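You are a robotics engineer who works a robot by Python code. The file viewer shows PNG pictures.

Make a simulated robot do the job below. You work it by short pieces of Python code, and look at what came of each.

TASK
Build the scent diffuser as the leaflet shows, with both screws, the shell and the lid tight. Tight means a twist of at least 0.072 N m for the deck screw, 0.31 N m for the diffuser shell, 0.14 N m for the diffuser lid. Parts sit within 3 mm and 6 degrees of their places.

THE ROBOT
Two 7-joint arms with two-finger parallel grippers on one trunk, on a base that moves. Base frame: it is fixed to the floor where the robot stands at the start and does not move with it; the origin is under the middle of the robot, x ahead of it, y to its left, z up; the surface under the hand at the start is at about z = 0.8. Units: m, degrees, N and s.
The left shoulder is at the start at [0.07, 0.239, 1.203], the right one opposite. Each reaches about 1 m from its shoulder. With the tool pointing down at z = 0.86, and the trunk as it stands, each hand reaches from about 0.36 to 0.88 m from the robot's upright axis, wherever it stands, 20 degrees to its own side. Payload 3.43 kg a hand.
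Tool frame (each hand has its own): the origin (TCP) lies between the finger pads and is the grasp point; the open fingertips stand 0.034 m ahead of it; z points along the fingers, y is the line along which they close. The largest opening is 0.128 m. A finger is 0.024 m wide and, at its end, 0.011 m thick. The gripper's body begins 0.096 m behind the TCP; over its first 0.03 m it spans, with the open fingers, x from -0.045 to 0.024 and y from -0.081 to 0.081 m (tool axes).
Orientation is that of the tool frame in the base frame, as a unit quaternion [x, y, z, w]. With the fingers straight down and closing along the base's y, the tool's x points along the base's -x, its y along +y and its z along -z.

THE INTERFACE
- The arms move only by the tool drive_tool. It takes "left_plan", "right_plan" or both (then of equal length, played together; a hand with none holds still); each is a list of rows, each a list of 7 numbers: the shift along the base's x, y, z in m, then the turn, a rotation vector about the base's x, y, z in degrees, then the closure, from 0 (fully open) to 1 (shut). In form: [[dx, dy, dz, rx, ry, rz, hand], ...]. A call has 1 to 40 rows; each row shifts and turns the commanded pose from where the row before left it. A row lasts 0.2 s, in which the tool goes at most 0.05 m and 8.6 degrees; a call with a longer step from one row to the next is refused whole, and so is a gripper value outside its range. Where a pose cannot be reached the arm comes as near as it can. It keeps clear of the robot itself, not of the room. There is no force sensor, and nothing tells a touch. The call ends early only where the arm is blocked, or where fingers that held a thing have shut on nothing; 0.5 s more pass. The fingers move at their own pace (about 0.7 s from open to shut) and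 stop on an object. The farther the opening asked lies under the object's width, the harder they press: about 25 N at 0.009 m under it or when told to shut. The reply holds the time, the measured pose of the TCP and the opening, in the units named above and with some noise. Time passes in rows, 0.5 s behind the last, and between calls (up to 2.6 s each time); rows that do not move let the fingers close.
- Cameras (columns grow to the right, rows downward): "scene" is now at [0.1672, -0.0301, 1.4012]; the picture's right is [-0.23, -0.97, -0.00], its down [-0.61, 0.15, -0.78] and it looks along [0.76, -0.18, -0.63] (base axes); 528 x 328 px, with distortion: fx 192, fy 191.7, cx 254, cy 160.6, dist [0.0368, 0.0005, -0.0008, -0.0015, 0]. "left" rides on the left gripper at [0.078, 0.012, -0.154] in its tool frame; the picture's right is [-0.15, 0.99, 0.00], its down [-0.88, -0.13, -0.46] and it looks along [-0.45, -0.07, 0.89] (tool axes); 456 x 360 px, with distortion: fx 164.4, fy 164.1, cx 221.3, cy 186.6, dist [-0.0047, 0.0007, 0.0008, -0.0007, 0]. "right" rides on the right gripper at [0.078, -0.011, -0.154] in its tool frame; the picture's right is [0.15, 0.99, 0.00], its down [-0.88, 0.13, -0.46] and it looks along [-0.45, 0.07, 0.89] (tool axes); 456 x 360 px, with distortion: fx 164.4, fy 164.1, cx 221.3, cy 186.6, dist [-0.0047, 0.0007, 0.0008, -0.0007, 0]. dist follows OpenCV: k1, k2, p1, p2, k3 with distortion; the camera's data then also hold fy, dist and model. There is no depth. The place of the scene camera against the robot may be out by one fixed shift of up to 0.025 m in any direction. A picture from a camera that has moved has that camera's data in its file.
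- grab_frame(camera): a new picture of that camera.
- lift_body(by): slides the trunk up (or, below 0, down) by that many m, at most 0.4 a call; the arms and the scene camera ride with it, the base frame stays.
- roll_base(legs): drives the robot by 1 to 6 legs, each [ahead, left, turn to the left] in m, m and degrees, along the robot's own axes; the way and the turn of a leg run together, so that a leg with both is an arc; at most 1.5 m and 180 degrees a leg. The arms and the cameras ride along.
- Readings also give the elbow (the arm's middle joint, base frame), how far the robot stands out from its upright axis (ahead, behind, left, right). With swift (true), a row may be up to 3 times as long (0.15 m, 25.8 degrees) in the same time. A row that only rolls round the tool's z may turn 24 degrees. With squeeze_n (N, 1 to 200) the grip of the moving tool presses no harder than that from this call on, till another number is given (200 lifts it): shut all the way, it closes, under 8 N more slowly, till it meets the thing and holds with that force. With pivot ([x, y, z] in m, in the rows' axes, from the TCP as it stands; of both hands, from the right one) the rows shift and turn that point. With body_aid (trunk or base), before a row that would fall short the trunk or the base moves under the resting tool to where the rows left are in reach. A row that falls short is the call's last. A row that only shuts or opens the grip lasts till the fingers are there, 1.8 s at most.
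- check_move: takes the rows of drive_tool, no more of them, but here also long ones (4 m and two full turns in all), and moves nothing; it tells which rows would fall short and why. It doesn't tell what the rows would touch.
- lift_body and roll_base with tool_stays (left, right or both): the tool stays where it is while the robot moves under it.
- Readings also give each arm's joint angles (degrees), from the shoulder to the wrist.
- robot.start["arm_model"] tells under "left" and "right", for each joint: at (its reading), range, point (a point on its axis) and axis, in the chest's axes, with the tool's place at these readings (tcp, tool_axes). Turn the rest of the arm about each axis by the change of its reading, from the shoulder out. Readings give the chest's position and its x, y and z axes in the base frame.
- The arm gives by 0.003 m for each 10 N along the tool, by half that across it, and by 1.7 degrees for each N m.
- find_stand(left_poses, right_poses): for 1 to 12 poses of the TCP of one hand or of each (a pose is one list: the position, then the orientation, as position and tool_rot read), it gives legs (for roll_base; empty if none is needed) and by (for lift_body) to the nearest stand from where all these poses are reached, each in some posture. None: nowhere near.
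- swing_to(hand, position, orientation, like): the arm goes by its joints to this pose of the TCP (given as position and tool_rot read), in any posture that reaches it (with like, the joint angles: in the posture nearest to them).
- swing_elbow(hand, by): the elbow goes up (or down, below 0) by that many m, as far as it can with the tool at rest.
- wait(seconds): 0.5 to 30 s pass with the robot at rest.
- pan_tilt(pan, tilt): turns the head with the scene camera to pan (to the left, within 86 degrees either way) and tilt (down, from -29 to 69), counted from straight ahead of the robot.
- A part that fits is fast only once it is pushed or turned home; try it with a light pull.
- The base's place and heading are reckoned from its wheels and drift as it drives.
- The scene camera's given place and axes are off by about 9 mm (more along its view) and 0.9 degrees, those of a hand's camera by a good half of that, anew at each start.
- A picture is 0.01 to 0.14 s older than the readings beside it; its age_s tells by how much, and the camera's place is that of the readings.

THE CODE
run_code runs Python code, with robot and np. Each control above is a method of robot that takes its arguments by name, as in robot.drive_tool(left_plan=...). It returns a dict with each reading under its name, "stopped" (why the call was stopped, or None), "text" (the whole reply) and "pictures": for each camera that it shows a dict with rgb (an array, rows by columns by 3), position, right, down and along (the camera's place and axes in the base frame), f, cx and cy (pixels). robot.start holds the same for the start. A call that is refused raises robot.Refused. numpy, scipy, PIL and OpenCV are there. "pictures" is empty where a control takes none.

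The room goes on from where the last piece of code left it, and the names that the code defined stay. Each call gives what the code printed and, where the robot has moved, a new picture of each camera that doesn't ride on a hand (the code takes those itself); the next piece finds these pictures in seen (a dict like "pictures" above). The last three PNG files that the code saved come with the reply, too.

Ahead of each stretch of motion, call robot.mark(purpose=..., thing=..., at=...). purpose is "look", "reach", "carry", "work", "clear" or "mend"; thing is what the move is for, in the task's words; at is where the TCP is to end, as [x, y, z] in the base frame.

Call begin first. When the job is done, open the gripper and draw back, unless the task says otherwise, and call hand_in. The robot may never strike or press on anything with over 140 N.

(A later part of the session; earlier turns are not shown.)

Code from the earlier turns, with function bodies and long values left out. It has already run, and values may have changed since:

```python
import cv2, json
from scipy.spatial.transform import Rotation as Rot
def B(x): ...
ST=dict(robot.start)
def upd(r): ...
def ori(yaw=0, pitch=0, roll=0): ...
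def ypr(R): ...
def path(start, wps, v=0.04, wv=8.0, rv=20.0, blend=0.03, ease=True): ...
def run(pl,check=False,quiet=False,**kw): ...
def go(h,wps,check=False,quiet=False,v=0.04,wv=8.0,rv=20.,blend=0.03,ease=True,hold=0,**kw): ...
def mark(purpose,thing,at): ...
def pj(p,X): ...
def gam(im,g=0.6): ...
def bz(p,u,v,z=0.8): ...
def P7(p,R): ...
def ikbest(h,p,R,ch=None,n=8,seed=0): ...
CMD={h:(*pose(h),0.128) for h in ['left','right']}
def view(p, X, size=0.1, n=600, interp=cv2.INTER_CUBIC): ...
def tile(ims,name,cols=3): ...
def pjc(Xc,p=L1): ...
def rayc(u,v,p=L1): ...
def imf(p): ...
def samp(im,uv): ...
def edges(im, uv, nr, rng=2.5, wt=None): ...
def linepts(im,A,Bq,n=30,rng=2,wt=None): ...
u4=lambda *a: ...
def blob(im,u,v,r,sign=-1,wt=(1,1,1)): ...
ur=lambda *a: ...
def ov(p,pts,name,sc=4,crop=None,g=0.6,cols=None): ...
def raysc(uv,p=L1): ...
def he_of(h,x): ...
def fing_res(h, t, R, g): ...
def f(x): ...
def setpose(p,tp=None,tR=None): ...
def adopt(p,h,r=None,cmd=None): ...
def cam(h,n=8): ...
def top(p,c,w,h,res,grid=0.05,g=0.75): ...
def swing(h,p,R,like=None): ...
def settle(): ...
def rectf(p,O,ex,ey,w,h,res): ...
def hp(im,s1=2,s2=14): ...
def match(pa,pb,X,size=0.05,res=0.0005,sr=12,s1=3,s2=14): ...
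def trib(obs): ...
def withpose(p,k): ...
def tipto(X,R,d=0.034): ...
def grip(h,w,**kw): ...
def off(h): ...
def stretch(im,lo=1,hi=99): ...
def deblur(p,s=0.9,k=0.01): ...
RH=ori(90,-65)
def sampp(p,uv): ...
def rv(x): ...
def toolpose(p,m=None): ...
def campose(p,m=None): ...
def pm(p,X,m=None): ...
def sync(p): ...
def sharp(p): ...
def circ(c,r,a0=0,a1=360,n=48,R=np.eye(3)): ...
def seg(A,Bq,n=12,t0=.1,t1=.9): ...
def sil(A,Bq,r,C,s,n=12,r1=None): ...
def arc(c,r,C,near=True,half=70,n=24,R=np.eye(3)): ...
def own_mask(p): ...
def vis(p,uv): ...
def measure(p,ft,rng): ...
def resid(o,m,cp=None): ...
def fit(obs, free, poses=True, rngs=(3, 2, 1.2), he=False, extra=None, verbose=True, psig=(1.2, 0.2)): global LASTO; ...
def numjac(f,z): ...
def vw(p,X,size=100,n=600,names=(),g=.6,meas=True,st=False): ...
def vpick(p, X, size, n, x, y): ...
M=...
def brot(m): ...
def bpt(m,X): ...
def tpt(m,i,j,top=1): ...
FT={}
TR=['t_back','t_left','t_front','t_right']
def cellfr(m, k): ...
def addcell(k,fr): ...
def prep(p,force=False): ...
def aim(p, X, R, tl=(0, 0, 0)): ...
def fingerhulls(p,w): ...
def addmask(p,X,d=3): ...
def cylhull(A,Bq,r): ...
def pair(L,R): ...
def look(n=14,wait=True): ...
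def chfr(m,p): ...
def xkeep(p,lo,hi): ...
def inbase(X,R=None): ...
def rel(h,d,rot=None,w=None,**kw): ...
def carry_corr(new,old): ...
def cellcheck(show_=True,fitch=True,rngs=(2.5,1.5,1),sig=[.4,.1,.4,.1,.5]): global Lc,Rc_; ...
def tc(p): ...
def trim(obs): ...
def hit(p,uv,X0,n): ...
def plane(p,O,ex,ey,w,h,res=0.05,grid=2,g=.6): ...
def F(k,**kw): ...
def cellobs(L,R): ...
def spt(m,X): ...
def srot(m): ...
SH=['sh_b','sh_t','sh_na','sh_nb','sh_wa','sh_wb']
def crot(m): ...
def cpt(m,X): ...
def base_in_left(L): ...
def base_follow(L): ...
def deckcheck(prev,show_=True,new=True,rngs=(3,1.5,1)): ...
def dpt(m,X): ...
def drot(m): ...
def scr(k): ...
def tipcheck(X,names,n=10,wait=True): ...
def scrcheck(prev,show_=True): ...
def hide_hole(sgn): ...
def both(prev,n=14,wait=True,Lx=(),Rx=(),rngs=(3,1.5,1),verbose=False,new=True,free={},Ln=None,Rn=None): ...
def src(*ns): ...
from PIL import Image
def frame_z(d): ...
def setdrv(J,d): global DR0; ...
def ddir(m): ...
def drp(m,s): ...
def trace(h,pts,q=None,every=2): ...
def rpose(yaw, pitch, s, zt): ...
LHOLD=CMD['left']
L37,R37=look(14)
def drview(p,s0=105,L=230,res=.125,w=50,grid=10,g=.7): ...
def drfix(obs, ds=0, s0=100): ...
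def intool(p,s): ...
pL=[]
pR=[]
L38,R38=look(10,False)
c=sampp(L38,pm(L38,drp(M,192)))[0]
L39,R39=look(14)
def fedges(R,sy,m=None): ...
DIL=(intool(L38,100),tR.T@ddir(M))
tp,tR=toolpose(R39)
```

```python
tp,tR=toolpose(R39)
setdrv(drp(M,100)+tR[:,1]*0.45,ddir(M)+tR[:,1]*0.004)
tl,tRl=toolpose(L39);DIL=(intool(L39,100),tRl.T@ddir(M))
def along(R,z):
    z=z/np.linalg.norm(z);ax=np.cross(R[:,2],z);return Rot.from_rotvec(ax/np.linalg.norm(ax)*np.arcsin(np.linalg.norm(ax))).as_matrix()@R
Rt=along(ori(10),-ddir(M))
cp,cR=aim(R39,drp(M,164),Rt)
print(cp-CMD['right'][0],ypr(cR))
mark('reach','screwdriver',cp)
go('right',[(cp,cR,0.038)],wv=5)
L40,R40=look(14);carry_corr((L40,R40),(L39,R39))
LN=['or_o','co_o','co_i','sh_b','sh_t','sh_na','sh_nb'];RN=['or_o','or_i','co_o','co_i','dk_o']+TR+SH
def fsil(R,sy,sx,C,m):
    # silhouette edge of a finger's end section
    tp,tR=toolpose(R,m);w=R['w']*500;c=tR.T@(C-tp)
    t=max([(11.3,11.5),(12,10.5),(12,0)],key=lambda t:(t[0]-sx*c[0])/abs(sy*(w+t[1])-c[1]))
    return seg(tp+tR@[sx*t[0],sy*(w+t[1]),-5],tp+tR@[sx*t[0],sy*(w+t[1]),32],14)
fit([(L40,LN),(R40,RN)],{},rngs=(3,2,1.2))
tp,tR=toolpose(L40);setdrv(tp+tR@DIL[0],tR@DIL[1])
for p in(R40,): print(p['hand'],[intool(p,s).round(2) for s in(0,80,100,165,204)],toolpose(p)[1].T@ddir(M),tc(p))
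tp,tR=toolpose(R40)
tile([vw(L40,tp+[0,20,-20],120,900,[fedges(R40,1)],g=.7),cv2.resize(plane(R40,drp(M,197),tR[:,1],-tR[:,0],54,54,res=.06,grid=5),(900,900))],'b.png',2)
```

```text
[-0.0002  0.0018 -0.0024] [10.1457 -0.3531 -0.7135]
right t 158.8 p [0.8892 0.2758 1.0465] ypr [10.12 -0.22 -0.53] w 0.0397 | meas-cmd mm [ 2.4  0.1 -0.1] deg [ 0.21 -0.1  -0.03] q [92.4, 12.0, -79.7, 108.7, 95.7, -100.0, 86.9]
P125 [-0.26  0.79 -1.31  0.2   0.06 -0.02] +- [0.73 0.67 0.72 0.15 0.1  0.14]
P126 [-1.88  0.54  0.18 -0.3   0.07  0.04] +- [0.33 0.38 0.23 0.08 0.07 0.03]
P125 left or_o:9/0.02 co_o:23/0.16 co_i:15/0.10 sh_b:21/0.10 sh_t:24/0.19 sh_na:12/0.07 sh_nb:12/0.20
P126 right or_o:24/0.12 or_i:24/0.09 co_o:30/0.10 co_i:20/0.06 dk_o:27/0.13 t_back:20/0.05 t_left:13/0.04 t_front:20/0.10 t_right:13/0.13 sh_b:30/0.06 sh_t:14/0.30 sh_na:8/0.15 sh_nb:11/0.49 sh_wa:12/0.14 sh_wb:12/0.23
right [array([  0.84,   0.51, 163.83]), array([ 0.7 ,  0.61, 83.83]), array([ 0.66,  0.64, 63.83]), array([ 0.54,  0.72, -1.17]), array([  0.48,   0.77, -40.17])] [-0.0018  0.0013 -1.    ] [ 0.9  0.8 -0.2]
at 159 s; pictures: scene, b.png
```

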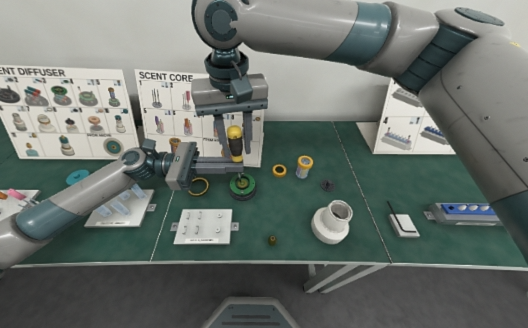

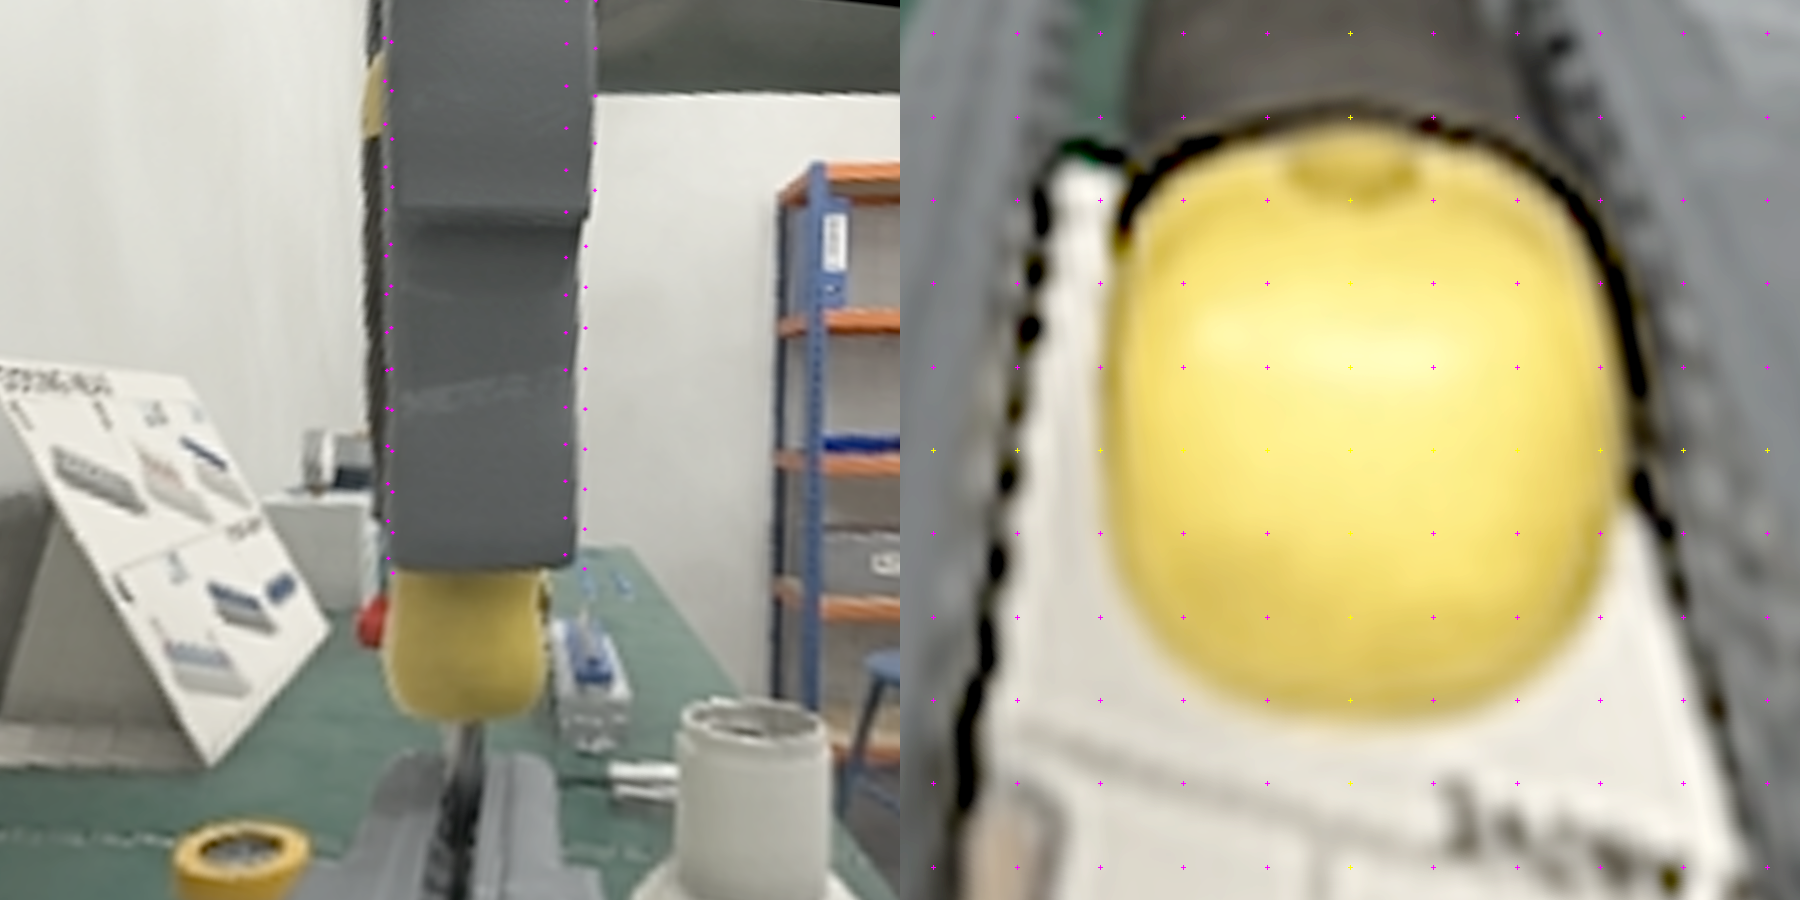

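```python
tp,tR=toolpose(R40)
cp,cR,_=CMD['right'];cp=cp+(tR@[0.5,0.7,0])/1000
run({'right':[(cp,cR,0.036),(cp,cR,0.036),(cp,cR,0.0)]})
assert 0.025<ST['right_width']<0.036
HO2=dict(CMD)
mark('clear','screwdriver',CMD['left'][0])
grip('left',0.05)
L41,R41=look(14,False);carry_corr((L41,R41),(L40,R40));pair(L41,R41)
fit([(L41,LN),(R41,RN)],{},rngs=(3,2,1.2))
tp,tR=toolpose(R41);setdrv(tp+tR[:,2]*63.8,-tR[:,2])
print(tc(R41))
tile([drview(p,80,L=180,res=.1) for p in(L41,R41)],'a.png',1)
```

```text
right t 160.4 p [0.887  0.2771 1.0454] ypr [10.34 -0.2  -0.64] w 0.0317 | meas-cmd mm [ 0.9  0.8 -1.2] deg [ 0.1  -0.14  0.2 ] q [92.4, 11.7, -79.9, 108.5, 95.6, -100.1, 87.0]
left t 161.2 p [0.8871 0.2962 0.9644] ypr [-127.45  -89.59  142.83] w 0.0504 | meas-cmd mm [ 1.8 -0.8  0.3] deg [-0.33  0.25 -0.28] q [29.0, 45.2, -45.9, 113.4, 133.1, -41.7, 102.3]
P127 [-0.28  0.32 -1.07  0.17 -0.04 -0.05] +- [0.84 1.15 0.85 0.15 0.19 0.16]
P128 [ 0.41  0.89  0.19 -0.23 -0.05 -0.08] +- [0.33 0.39 0.23 0.08 0.07 0.03]
P127 left or_o:0/0.00 co_o:0/0.00 co_i:0/0.00 sh_b:0/0.00 sh_t:24/0.11 sh_na:12/0.04 sh_nb:0/0.00
P128 right or_o:24/0.06 or_i:24/0.11 co_o:30/0.09 co_i:20/0.16 dk_o:23/0.12 t_back:20/0.06 t_left:13/0.06 t_front:20/0.08 t_right:13/0.07 sh_b:30/0.08 sh_t:15/0.40 sh_na:8/0.11 sh_nb:11/0.27 sh_wa:12/0.09 sh_wb:12/0.10
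[ 0.9  1.7 -1.3]
at 161 s; pictures: scene, a.png
```

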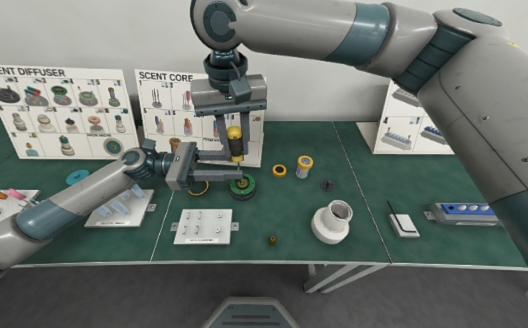

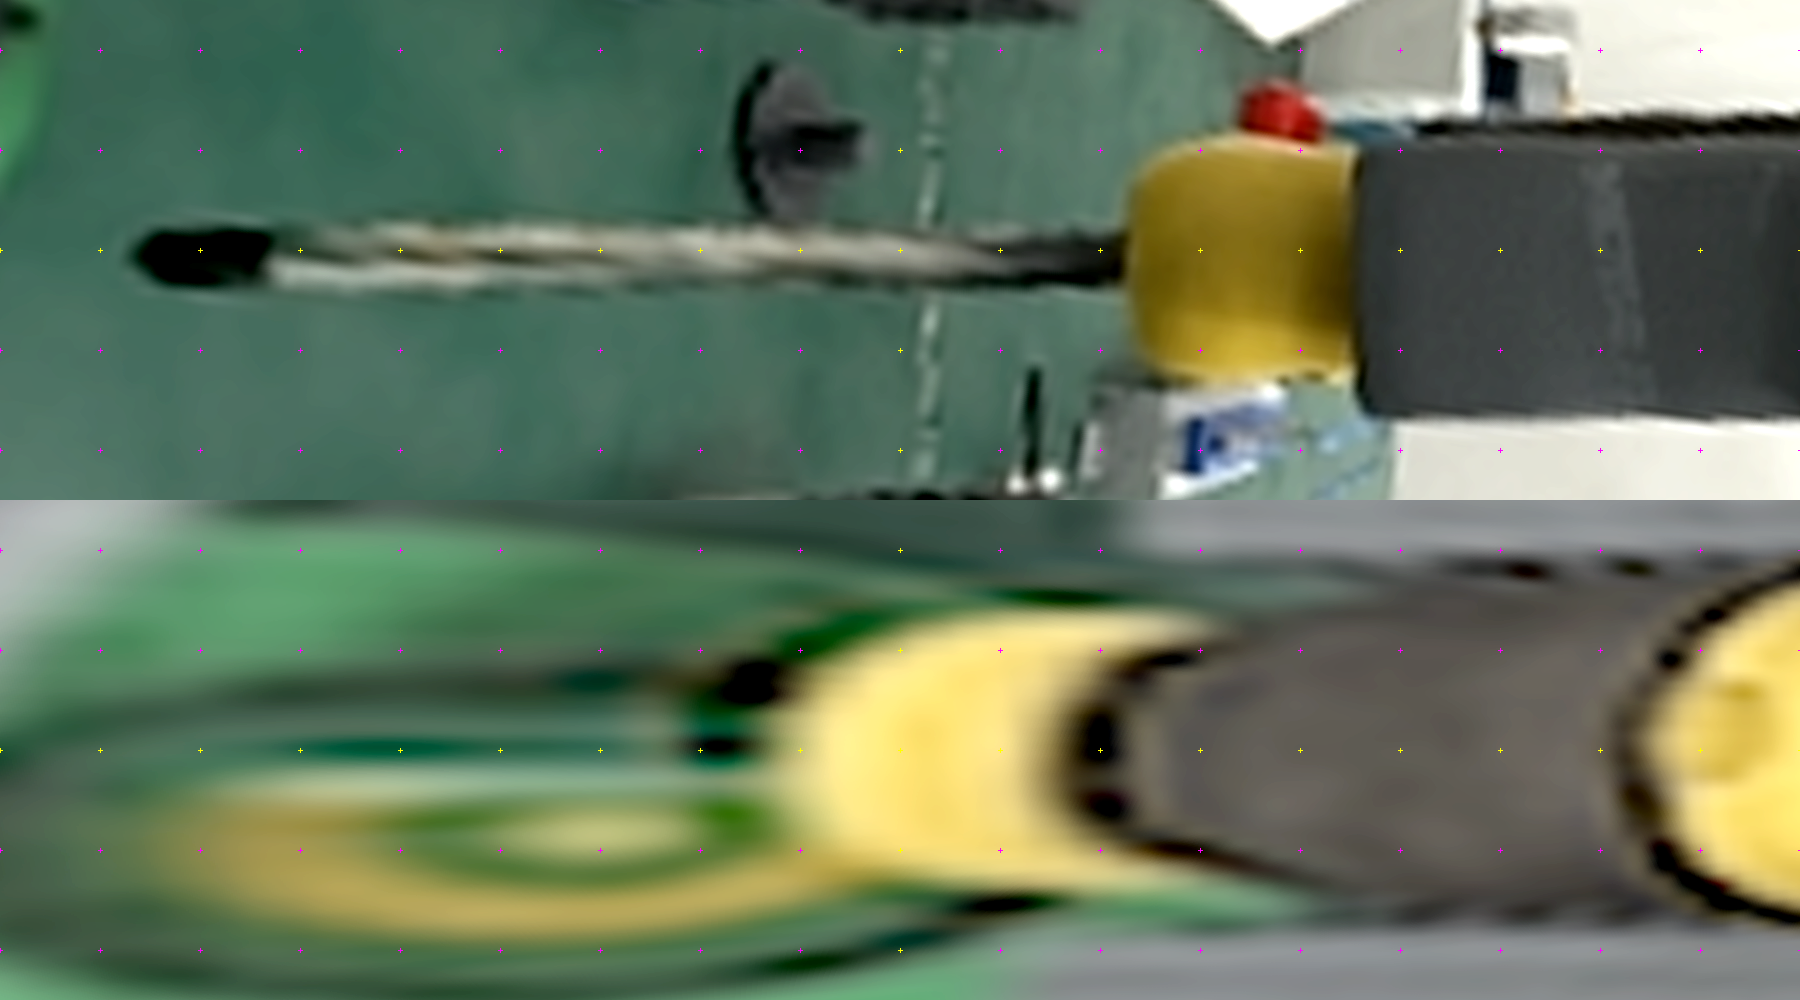

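```python
print(B(ST['left_elbow']),B(ST['right_elbow']))
hp=LHOLD[0].copy();hR=LHOLD[1]
wl=[(hp+[0,0.006,0.06],hR,0.11),(hp,hR,0.11)]
trace('left',path(CMD['left'],wl),every=1)
```

```text
[0.6456 0.7685 0.9345] [ 0.8942 -0.0522  1.2247]
0 [0.89  0.297 0.951] [ 90. -86.  -0.] [ 32.  46. -49. 113. 129. -41. 106.] 0.0000 elbow [0.66 0.78 0.95] wrist [0.89 0.53 0.97]
1 [0.899 0.298 0.928] [ 90. -78.  -0.] [ 37.  47. -54. 112. 122. -41. 112.] 0.0000 elbow [0.67 0.78 0.96] wrist [0.9  0.53 0.98]
2 [0.908 0.299 0.904] [ 90. -71.  -0.] [ 42.  47. -59. 111. 114. -42. 119.] 0.0000 elbow [0.69 0.78 0.98] wrist [0.91 0.52 0.98]
3 [0.914 0.298 0.877] [ 90. -65.  -0.] [ 44.  46. -63. 110. 107. -43. 124.] 0.0000 elbow [0.7  0.78 0.98] wrist [0.91 0.51 0.98]
4 [0.915 0.295 0.839] [ 90. -65.  -0.] [ 41.  45. -64. 106. 108. -42. 119.] 0.0000 elbow [0.7  0.76 0.97] wrist [0.92 0.51 0.94]
5 [0.915 0.293 0.826] [ 90. -65.  -0.] [ 40.  44. -64. 105. 108. -42. 117.] 0.0000 elbow [0.69 0.76 0.96] wrist [0.92 0.51 0.93]
at 161 s; pictures: none, as the robot has not moved
```

```python
mark('reach','diffuser base',hp)
r=upd(robot.swing_elbow(hand='left',by=0.11));print(B(ST['left_elbow']),ST['t'])
assert B(ST['left_elbow'])[2]>1.01
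H1=bpt(M,[-34.22,0,33.44]);H2=bpt(M,[34.22,0,33.44]);print(H1,H2)
TZ=161.3
wl=[(hp+[0,0.006,0.06],hR,0.11),(hp+[0,0,0.012],hR,0.11)]
pL=path(CMD['left'],wl,v=0.03)
pR=path(CMD['right'],[((H1+[0,0,TZ+30])/1000,ori(58))])
print(len(pL),len(pR))
run({'left':pL,'right':pR});print(B(ST['left_elbow']))
L42,R42=look(14)
LN=['or_o','or_i','t_right','t_front','co_o','co_i','sh_b','sh_na','dk_o','dk_g','sk_b','dk_h'];RN=['or_o','or_i','co_o','co_i','dk_o','t_back','t_front','t_right','sh_b','sh_wa','sh_wb']
fit([(L42,LN),(R42,RN)],dict(base=[1,1,.1,1,.1,.1]),rngs=(3,2,1.2))
tp,tR=toolpose(R42);setdrv(tp+tR[:,2]*(TZ-100),-tR[:,2])
print(tc(L42),tc(R42))
tile([drview(p,50,L=180,res=.1) for p in(L42,)],'a.png',1)
Image.fromarray(cv2.resize(np.hstack([gam(L42['rgb'],.7),gam(sharp(R42)['rgb'],.7)]),None,fx=2,fy=2,interpolation=cv2.INTER_CUBIC)).save('b.png')
```

```text
[0.6907 0.8003 1.025 ] 162.6
[882.0357 270.9107 832.9704] [950.4741 271.367  832.9065]
6 8
left t 164.8 p [0.916  0.2935 0.8375] ypr [ 89.76 -64.93   0.04] w 0.1098 | meas-cmd mm [ 0.8  0.2 -0.7] deg [-0.15  0.13 -0.13] q [62.3, 47.7, -94.1, 106.1, 133.0, -25.9, 101.1]
right t 164.8 p [0.8827 0.2714 1.0238] ypr [58.15 -0.34  0.06] w 0.0317 | meas-cmd mm [ 0.7  0.5 -0.5] deg [-0.26  0.23  0.15] q [89.1, 12.8, -79.5, 110.7, 92.9, -100.0, 39.6]
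[0.7469 0.7755 1.0602]
base [916.31 271.1    0.09   0.42  -0.26   0.05] +- [0.21 0.19 0.1  0.62 0.1  0.1 ]
P129 [ 0.42  0.1   0.56  0.04 -0.12  0.11] +- [0.23 0.18 0.18 0.05 0.06 0.06]
P130 [-0.13 -0.32  0.21 -0.09  0.02 -0.05] +- [0.46 0.44 0.27 0.1  0.1  0.04]
P129 left or_o:24/0.05 or_i:24/0.17 t_right:6/0.13 t_front:5/0.07 co_o:30/0.18 co_i:20/0.10 sh_b:29/0.13 sh_na:12/0.11 dk_o:37/0.14 dk_g:24/0.29 sk_b:24/0.14 dk_h:1/0.17
P130 right or_o:24/0.05 or_i:24/0.06 co_o:30/0.11 co_i:20/0.11 dk_o:36/0.08 t_back:10/0.05 t_front:20/0.08 t_right:13/0.08 sh_b:12/0.11 sh_wa:0/0.00 sh_wb:0/0.00
[ 1.2  0.3 -0.1] [ 0.6  0.1 -0.3]
at 165 s; pictures: scene, a.png, b.png
```

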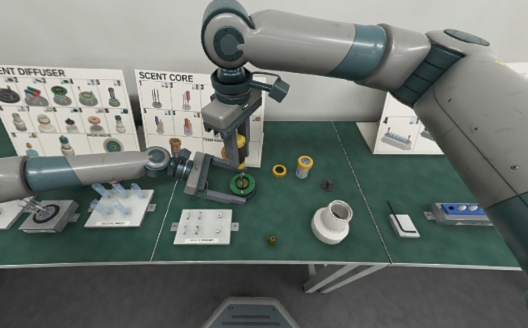

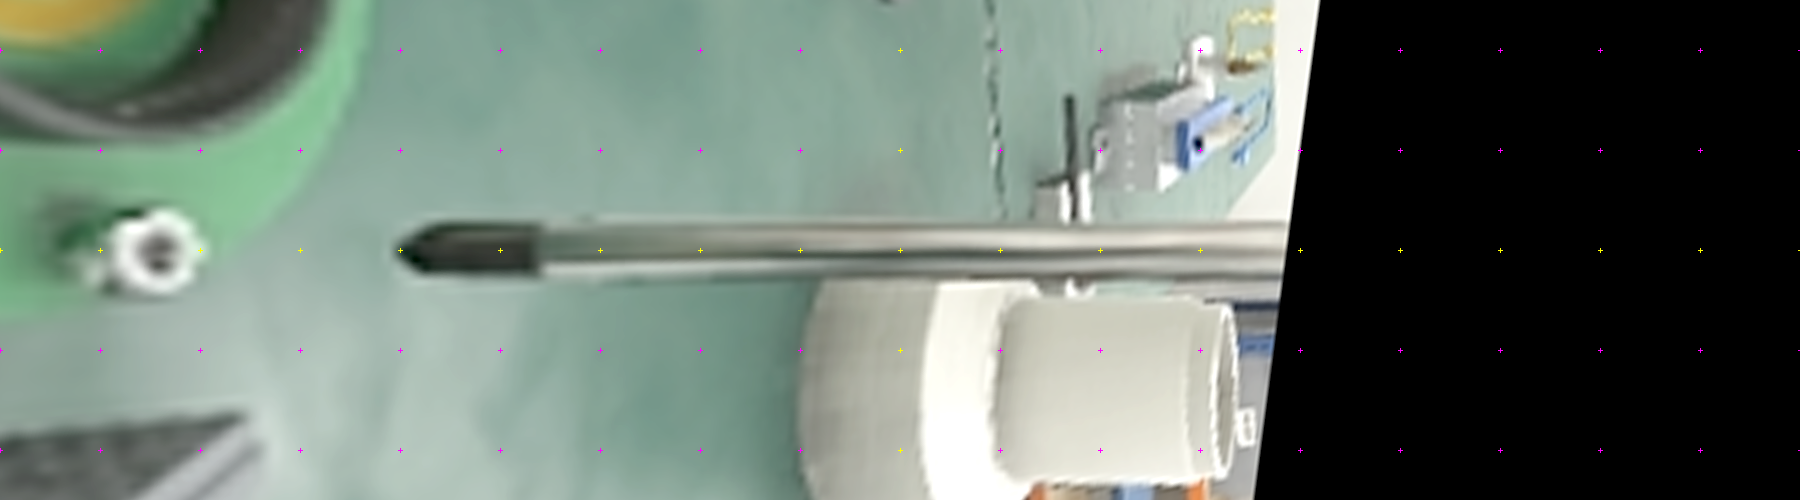

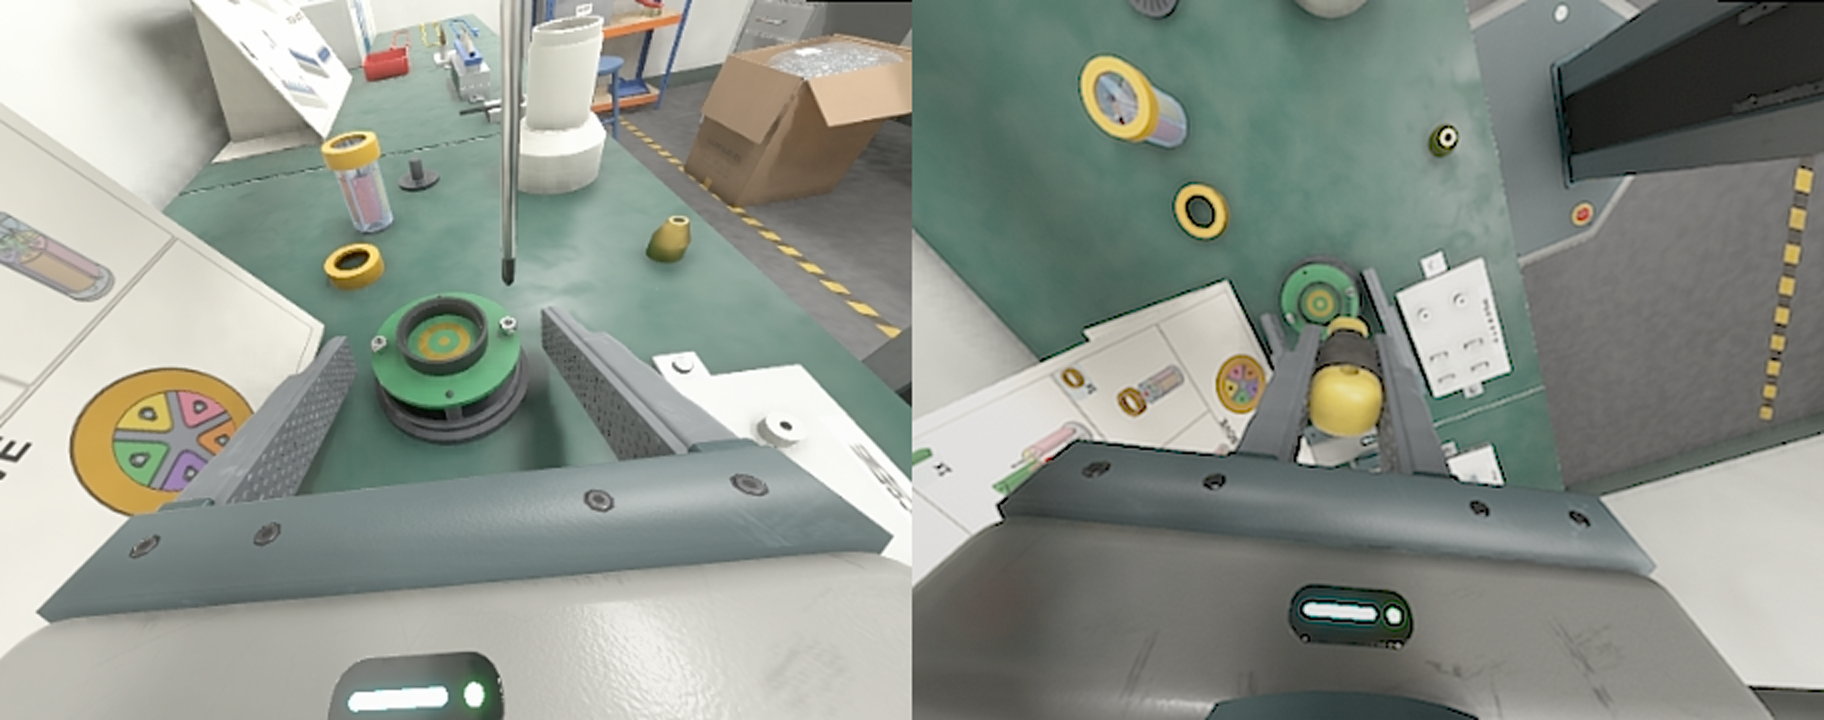

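```python
hp,hR=aim(L42,bpt(M,[0,-3.3,2.2]),RH,(-11.7,0,34));print(hp,LHOLD[0])
hp[2]=max(hp[2],LHOLD[0][2])
def rollpts(h,deg,step=23.5,w=None,start=None):
    p,R,w0=start or CMD[h];n=int(np.ceil(abs(deg)/step));return [(p,R@rv([0,0,deg*(i+1)/n]),w0 if w is None else w) for i in range(n)]
pL=path(CMD['left'],[(hp,hR,0.10)],v=0.008);pL+=[pL[-1]]*(4-len(pL))
pR=rollpts('right',-94)
run({'left':pL,'right':pR})
L43,R43=look(14,False);carry_corr((L43,R43),(L42,R42));pair(L43,R43)
RN=['or_o','or_i','co_o','co_i','dk_o','rg_o','rg_i']+SH+TR
def maskdrv(L,R):
    tp,tR=toolpose(R);setdrv(tp+tR[:,2]*(TZ-100),-tR[:,2])
    addmask(R,cylhull(drp(M,100),drp(M,203),17))
maskdrv(L43,R43)
fit([(L43,LN),(R43,RN)],dict(base=[1,1,.1,1,.1,.1]),rngs=(3,2,1.2))
maskdrv(L43,R43)
tp,tR=toolpose(L43);print(tc(L43),tc(R43),inbase(tp+tR@[-11.7,0,34]))
tile([drview(p,50,L=180,res=.1) for p in(L42,L43)][1:],'a.png',1)
Image.fromarray(cv2.resize(np.hstack([gam(L43['rgb'],.7),gam(sharp(R43)['rgb'],.7)]),None,fx=2,fy=2,interpolation=cv2.INTER_CUBIC)).save('b.png')
```

```text
[0.9152 0.2933 0.8267] [0.9153 0.2932 0.8262]
left t 166.6 p [0.9161 0.2939 0.8256] ypr [ 89.82 -65.02   0.14] w 0.0999 | meas-cmd mm [ 1.   0.6 -1.1] deg [-0.14  0.06 -0.32] q [60.8, 47.3, -93.4, 105.0, 133.3, -26.2, 99.7]
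right t 166.6 p [0.8827 0.2715 1.0241] ypr [152.08  -0.09   0.35] w 0.0317 | meas-cmd mm [ 0.6  0.6 -0.2] deg [-0.35  0.08  0.08] q [90.4, 12.9, -80.8, 110.8, 93.5, -98.8, -54.2]
base [916.33 270.95   0.07   0.59  -0.28   0.04] +- [0.21 0.18 0.09 0.6  0.1  0.1 ]
P131 [ 0.26 -0.47  1.06  0.07 -0.11  0.15] +- [0.22 0.16 0.16 0.05 0.05 0.06]
P132 [-0.03 -1.43 -0.37  0.13  0.   -0.12] +- [0.4  0.3  0.28 0.08 0.09 0.05]
P131 left or_o:24/0.07 or_i:24/0.14 t_right:8/0.11 t_front:5/0.03 co_o:29/0.11 co_i:20/0.09 sh_b:30/0.12 sh_na:12/0.14 dk_o:32/0.13 dk_g:22/0.30 sk_b:24/0.14 dk_h:1/0.13
P132 right or_o:24/0.04 or_i:24/0.07 co_o:30/0.08 co_i:20/0.07 dk_o:40/0.07 rg_o:19/0.14 rg_i:19/0.33 sh_b:30/0.08 sh_t:24/0.16 sh_na:12/0.09 sh_nb:12/0.13 sh_wa:12/0.40 sh_wb:12/0.03 t_back:0/0.00 t_left:4/0.03 t_front:0/0.00 t_right:0/0.00
[ 1.2  0.1 -0.1] [ 0.6 -0.9 -0.5] [-0.021  -3.3318  2.1795]
at 167 s; pictures: scene, a.png, b.png
```

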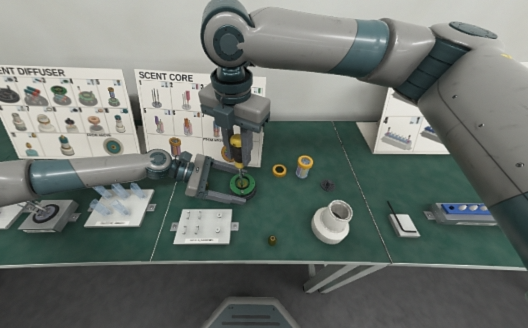

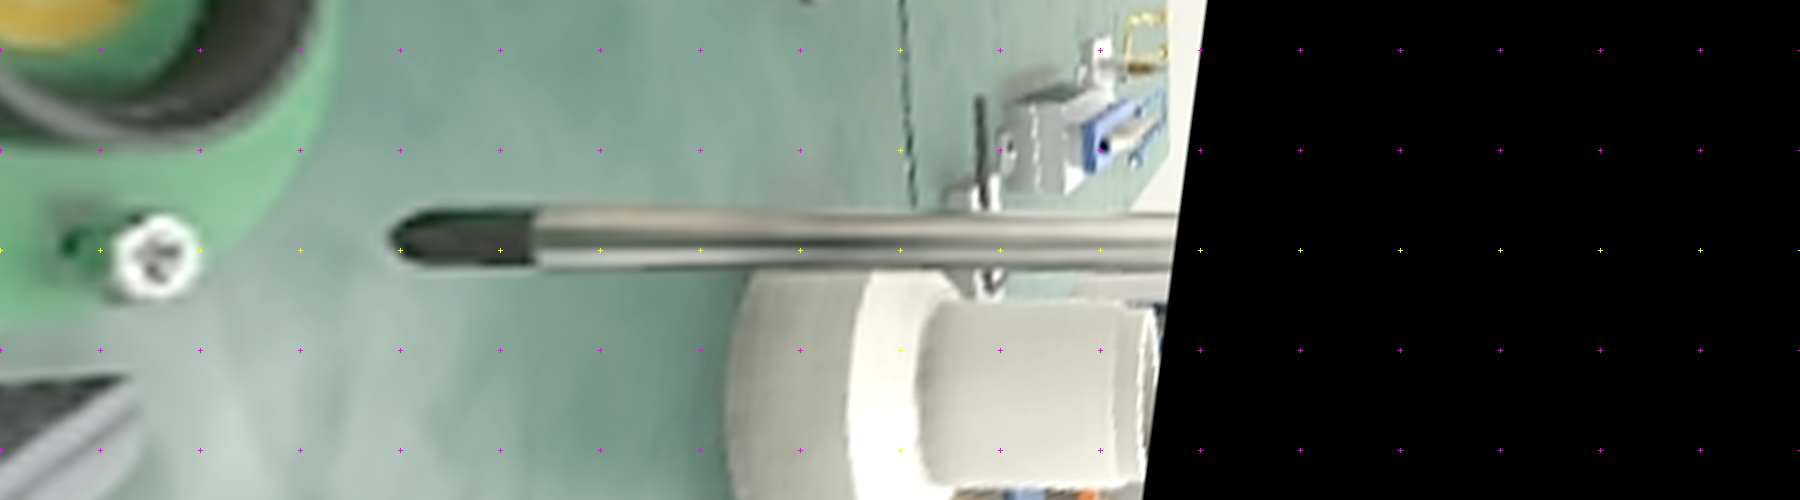

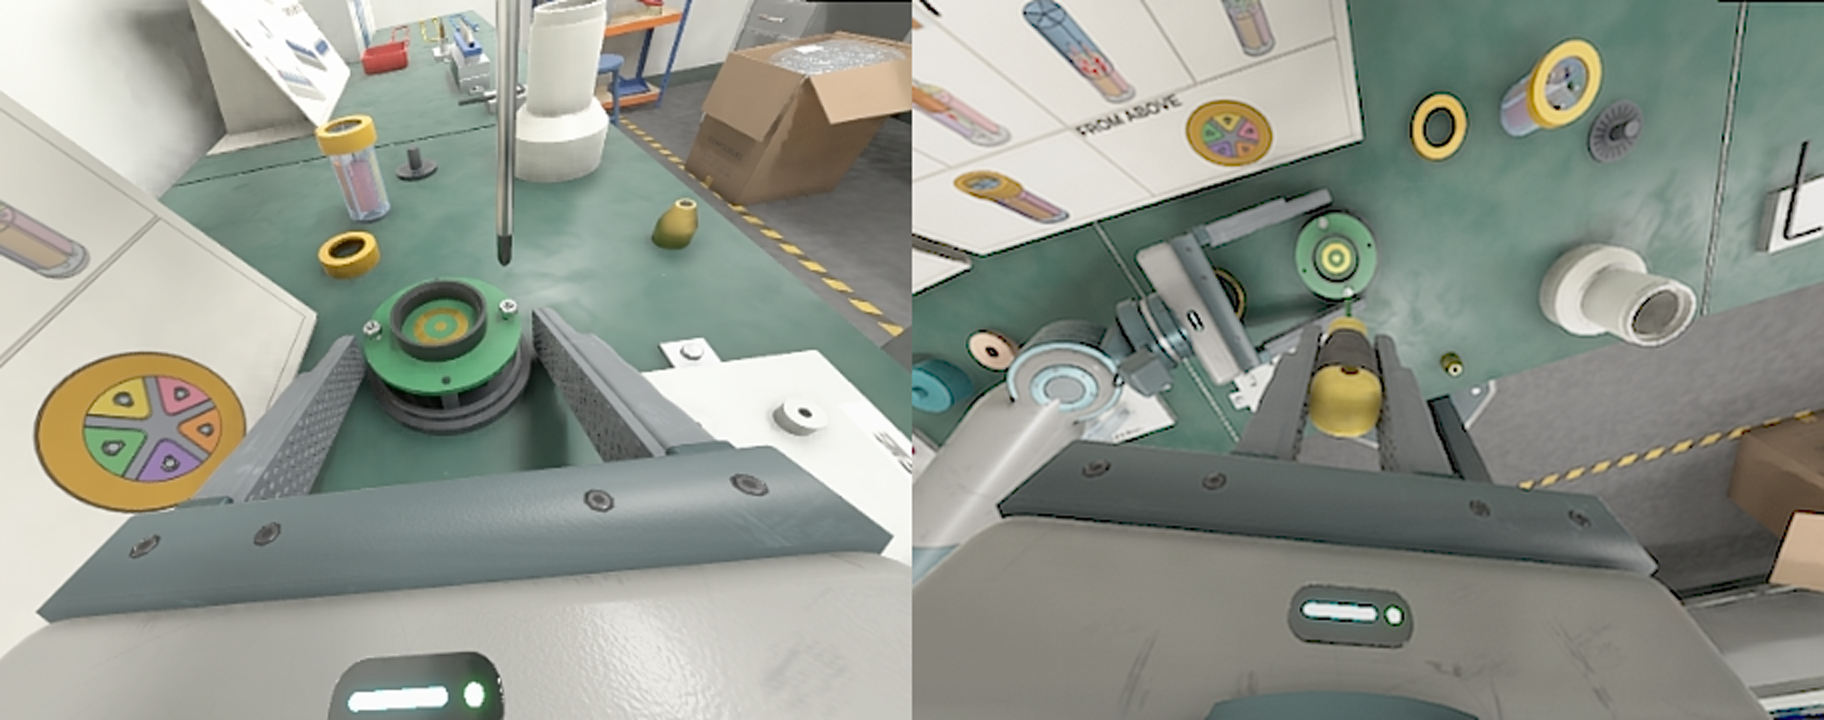

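```python
pR=rollpts('right',-108);pL=[(hp,hR,0.0)]*len(pR)
run({'left':pL,'right':pR})
L44,R44=look(16,False);carry_corr((L44,R44),(L43,R43));pair(L44,R44);maskdrv(L44,R44)
M['tip']=np.array([1.05,-.65,161.8,0.6,-0.3])
def tipp(m,R,s):
    tp,tR=toolpose(R,m);t=m['tip'];k=s/160.;return tp+tR@np.array([t[0]*(1-k)+t[3]*k,t[1]*(1-k)+t[4]*k,t[2]-s])
for s,k in((1,'a'),(-1,'b')):
    FT['tp_'+k]=dict(f=lambda m,C,p,s=s:sil(tipp(m,p['R'],5),tipp(m,p['R'],12),2.7,C,s,6),wt=(1,1,1),abs=True,sig=.25)
FT['tp_e']=dict(f=lambda m,C,p:arc(tipp(m,p['R'],M['tpe']),2.9,C,True,40,5),wt=(1,1,1),abs=True,sig=.25)
FT['tp_t']=dict(f=lambda m,C,p:arc(tipp(m,p['R'],0.3),.4,C,True,15,3),wt=(1,1,1),abs=True,sig=.3)
M['tpe']=16.8;TP=['tp_a','tp_b','tp_e','tp_t']
fit([(L44,LN),(R44,RN)],dict(base=[1,1,.1,1,.1,.1]),rngs=(3,2,1.2))
BIL=base_in_left(L44)
RN42=['or_o','or_i','co_o','co_i','dk_o','t_back','t_front','t_right','sh_b']
LN0=['or_o','or_i','t_right','t_front','co_o','co_i','sh_b','sh_na']
Image.fromarray(cv2.resize(np.hstack([gam(L44['rgb'],.7),gam(sharp(R44)['rgb'],.7)]),None,fx=2,fy=2,interpolation=cv2.INTER_CUBIC)).save('b.png')
tile([vw(p,tipp(M,p['R'],0),50,600,TP,g=.8) for p in(L42,L43,L44)],'a.png',3)
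```

```text
left t 168.2 p [0.916  0.294  0.8255] ypr [ 89.99 -65.16   0.3 ] w 0.092 | meas-cmd mm [ 0.8  0.6 -1.2] deg [-0.28  0.13 -0.31] q [60.1, 47.1, -93.2, 104.5, 133.4, -26.3, 99.1]
right t 168.2 p [0.8832 0.2705 1.0237] ypr [-100.06   -0.      0.  ] w 0.0317 | meas-cmd mm [ 1.2 -0.4 -0.6] deg [ 0.    0.   -0.06] q [88.0, 12.9, -78.9, 111.0, 91.8, -100.7, -162.3]
base [916.63 270.78   0.06   0.79  -0.3    0.03] +- [0.23 0.2  0.1  0.6  0.1  0.1 ]
P133 [ 0.51 -0.51  1.09  0.18 -0.07  0.14] +- [0.23 0.17 0.17 0.05 0.06 0.06]
P134 [ 0.89 -0.8   0.09 -0.07 -0.04 -0.37] +- [0.55 0.53 0.28 0.12 0.13 0.05]
P133 left or_o:24/0.06 or_i:24/0.14 t_right:9/0.16 t_front:5/0.05 co_o:30/0.10 co_i:20/0.09 sh_b:27/0.10 sh_na:12/0.15 dk_o:28/0.17 dk_g:23/0.33 sk_b:24/0.12 dk_h:1/0.09
P134 right or_o:15/0.05 or_i:15/0.14 co_o:0/0.00 co_i:0/0.00 dk_o:29/0.08 rg_o:1/0.73 rg_i:0/0.00 sh_b:3/0.09 sh_t:0/0.00 sh_na:0/0.00 sh_nb:0/0.00 sh_wa:0/0.00 sh_wb:0/0.00 t_back:20/0.10 t_left:13/0.09 t_front:20/0.10 t_right:13/0.06
at 168 s; pictures: scene, b.png, a.png
```

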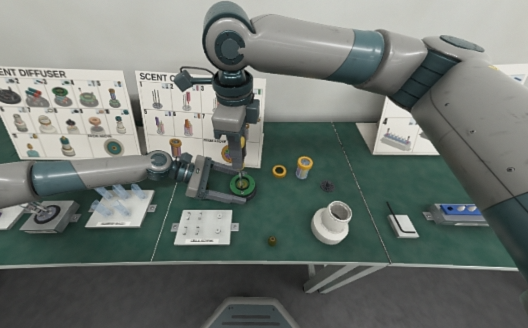

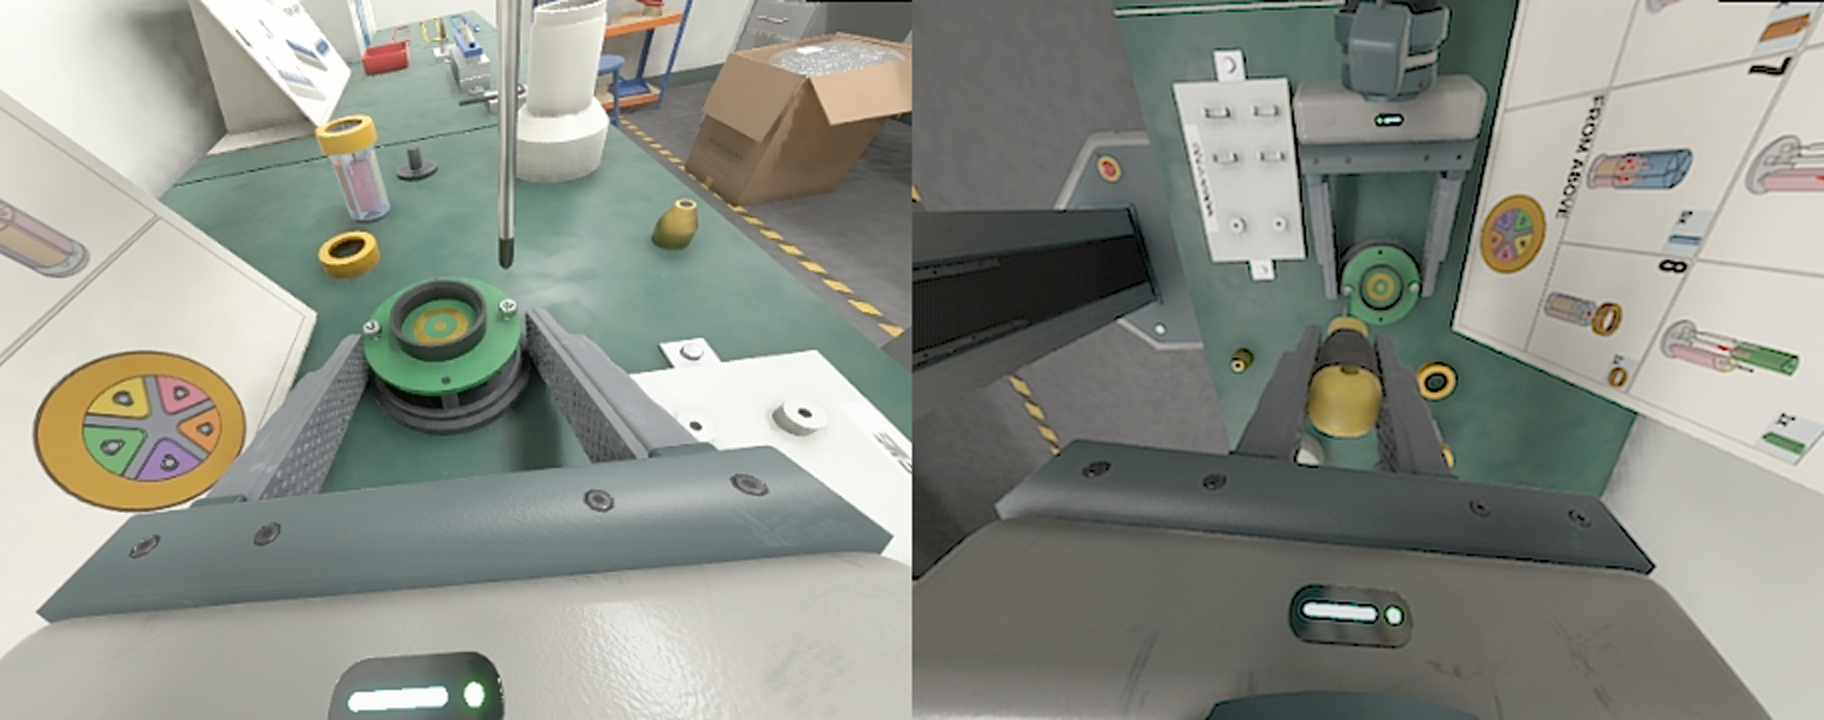

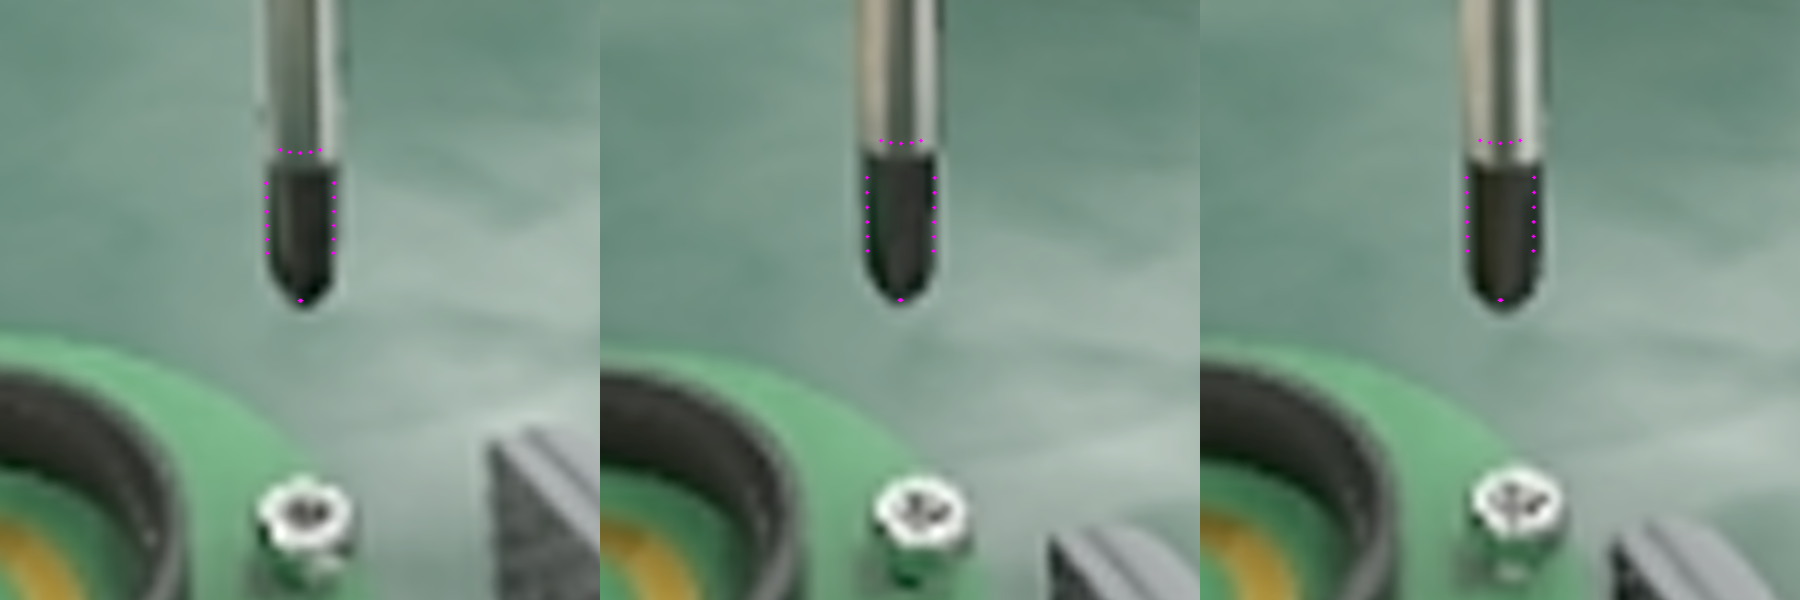

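```python
M['tpe']=16.0;M['tip'][2]=162.6
b0=M['base'].copy()
fit([(L42,LN0+TP),(R42,[k for k in RN42 if k!='dk_o']),(L43,LN0+TP),(R43,[k for k in RN if k!='dk_o']),(L44,LN+TP),(R44,RN)],dict(tip=[1,1,1.5,.01,.01],tpe=1,base=[1,1,.1,1,.1,.1]),rngs=(2,1.2,1))
BIL=base_in_left(L44)
print('tip in base',inbase(tipp(M,R44,0)))
ims=[]
for sx in(-1,1):
    for p in(L42,L43,L44): ims.append(plane(p,bpt(M,[sx*34.22,0,33.44+7.6]),[-1,0,0],[0,1,0],20,20,res=.04,grid=2,g=1))
tile(ims,'a.png',3)
```

```text
tip [  1.25  -0.27 162.84   0.6   -0.3 ] +- [0.28 0.23 0.22 0.01 0.01]
tpe 16.0 +- [1.]
base [916.67 270.76   0.07   0.83  -0.31   0.03] +- [0.23 0.2  0.1  0.6  0.1  0.1 ]
P129 [ 0.16  0.16  0.43 -0.   -0.16  0.18] +- [0.27 0.22 0.2  0.06 0.06 0.07]
P130 [-0.04 -0.4   0.22 -0.08  0.03 -0.05] +- [0.45 0.43 0.25 0.1  0.1  0.04]
P131 [ 0.32 -0.48  1.02  0.06 -0.09  0.14] +- [0.27 0.19 0.18 0.05 0.06 0.07]
P132 [-0.26 -1.51 -0.19  0.16 -0.03 -0.09] +- [0.41 0.29 0.23 0.07 0.09 0.05]
P133 [ 0.55 -0.52  1.1   0.19 -0.06  0.13] +- [0.23 0.17 0.17 0.05 0.06 0.06]
P134 [ 0.81 -0.69 -0.11 -0.09 -0.05 -0.36] +- [0.53 0.52 0.26 0.12 0.13 0.06]
P129 left or_o:24/0.07 or_i:24/0.15 t_right:6/0.13 t_front:5/0.07 co_o:30/0.17 co_i:20/0.09 sh_b:29/0.13 sh_na:12/0.10 tp_a:6/0.50 tp_b:6/0.09 tp_e:5/0.08 tp_t:3/0.11
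P130 right or_o:24/0.04 or_i:24/0.06 co_o:30/0.11 co_i:20/0.10 t_back:10/0.04 t_front:20/0.08 t_right:13/0.08 sh_b:12/0.10
P131 left or_o:24/0.07 or_i:24/0.13 t_right:8/0.12 t_front:5/0.03 co_o:29/0.12 co_i:20/0.10 sh_b:28/0.12 sh_na:12/0.14 tp_a:6/0.09 tp_b:4/0.69 tp_e:5/0.07 tp_t:3/0.03
P132 right or_o:24/0.05 or_i:24/0.07 co_o:30/0.09 co_i:20/0.06 rg_o:17/0.13 rg_i:18/0.35 sh_b:30/0.08 sh_t:24/0.14 sh_na:12/0.09 sh_nb:12/0.12 sh_wa:12/0.41 sh_wb:12/0.03 t_back:0/0.00 t_left:4/0.04 t_front:0/0.00 t_right:0/0.00
P133 left or_o:24/0.05 or_i:24/0.14 t_right:9/0.16 t_front:5/0.04 co_o:30/0.10 co_i:20/0.09 sh_b:27/0.11 sh_na:12/0.15 dk_o:28/0.16 dk_g:18/0.25 sk_b:24/0.12 dk_h:1/0.07 tp_a:0/0.00 tp_b:6/0.01 tp_e:5/0.12 tp_t:3/0.12
P134 right or_o:15/0.06 or_i:15/0.14 co_o:0/0.00 co_i:0/0.00 dk_o:28/0.09 rg_o:1/0.76 rg_i:0/0.00 sh_b:3/0.06 sh_t:0/0.00 sh_na:0/0.00 sh_nb:0/0.00 sh_wa:0/0.00 sh_wb:0/0.00 t_back:20/0.11 t_left:13/0.08 t_front:20/0.11 t_right:13/0.08
tip in base [-32.5683   0.2137  61.2789]
at 168 s; pictures: a.png
```

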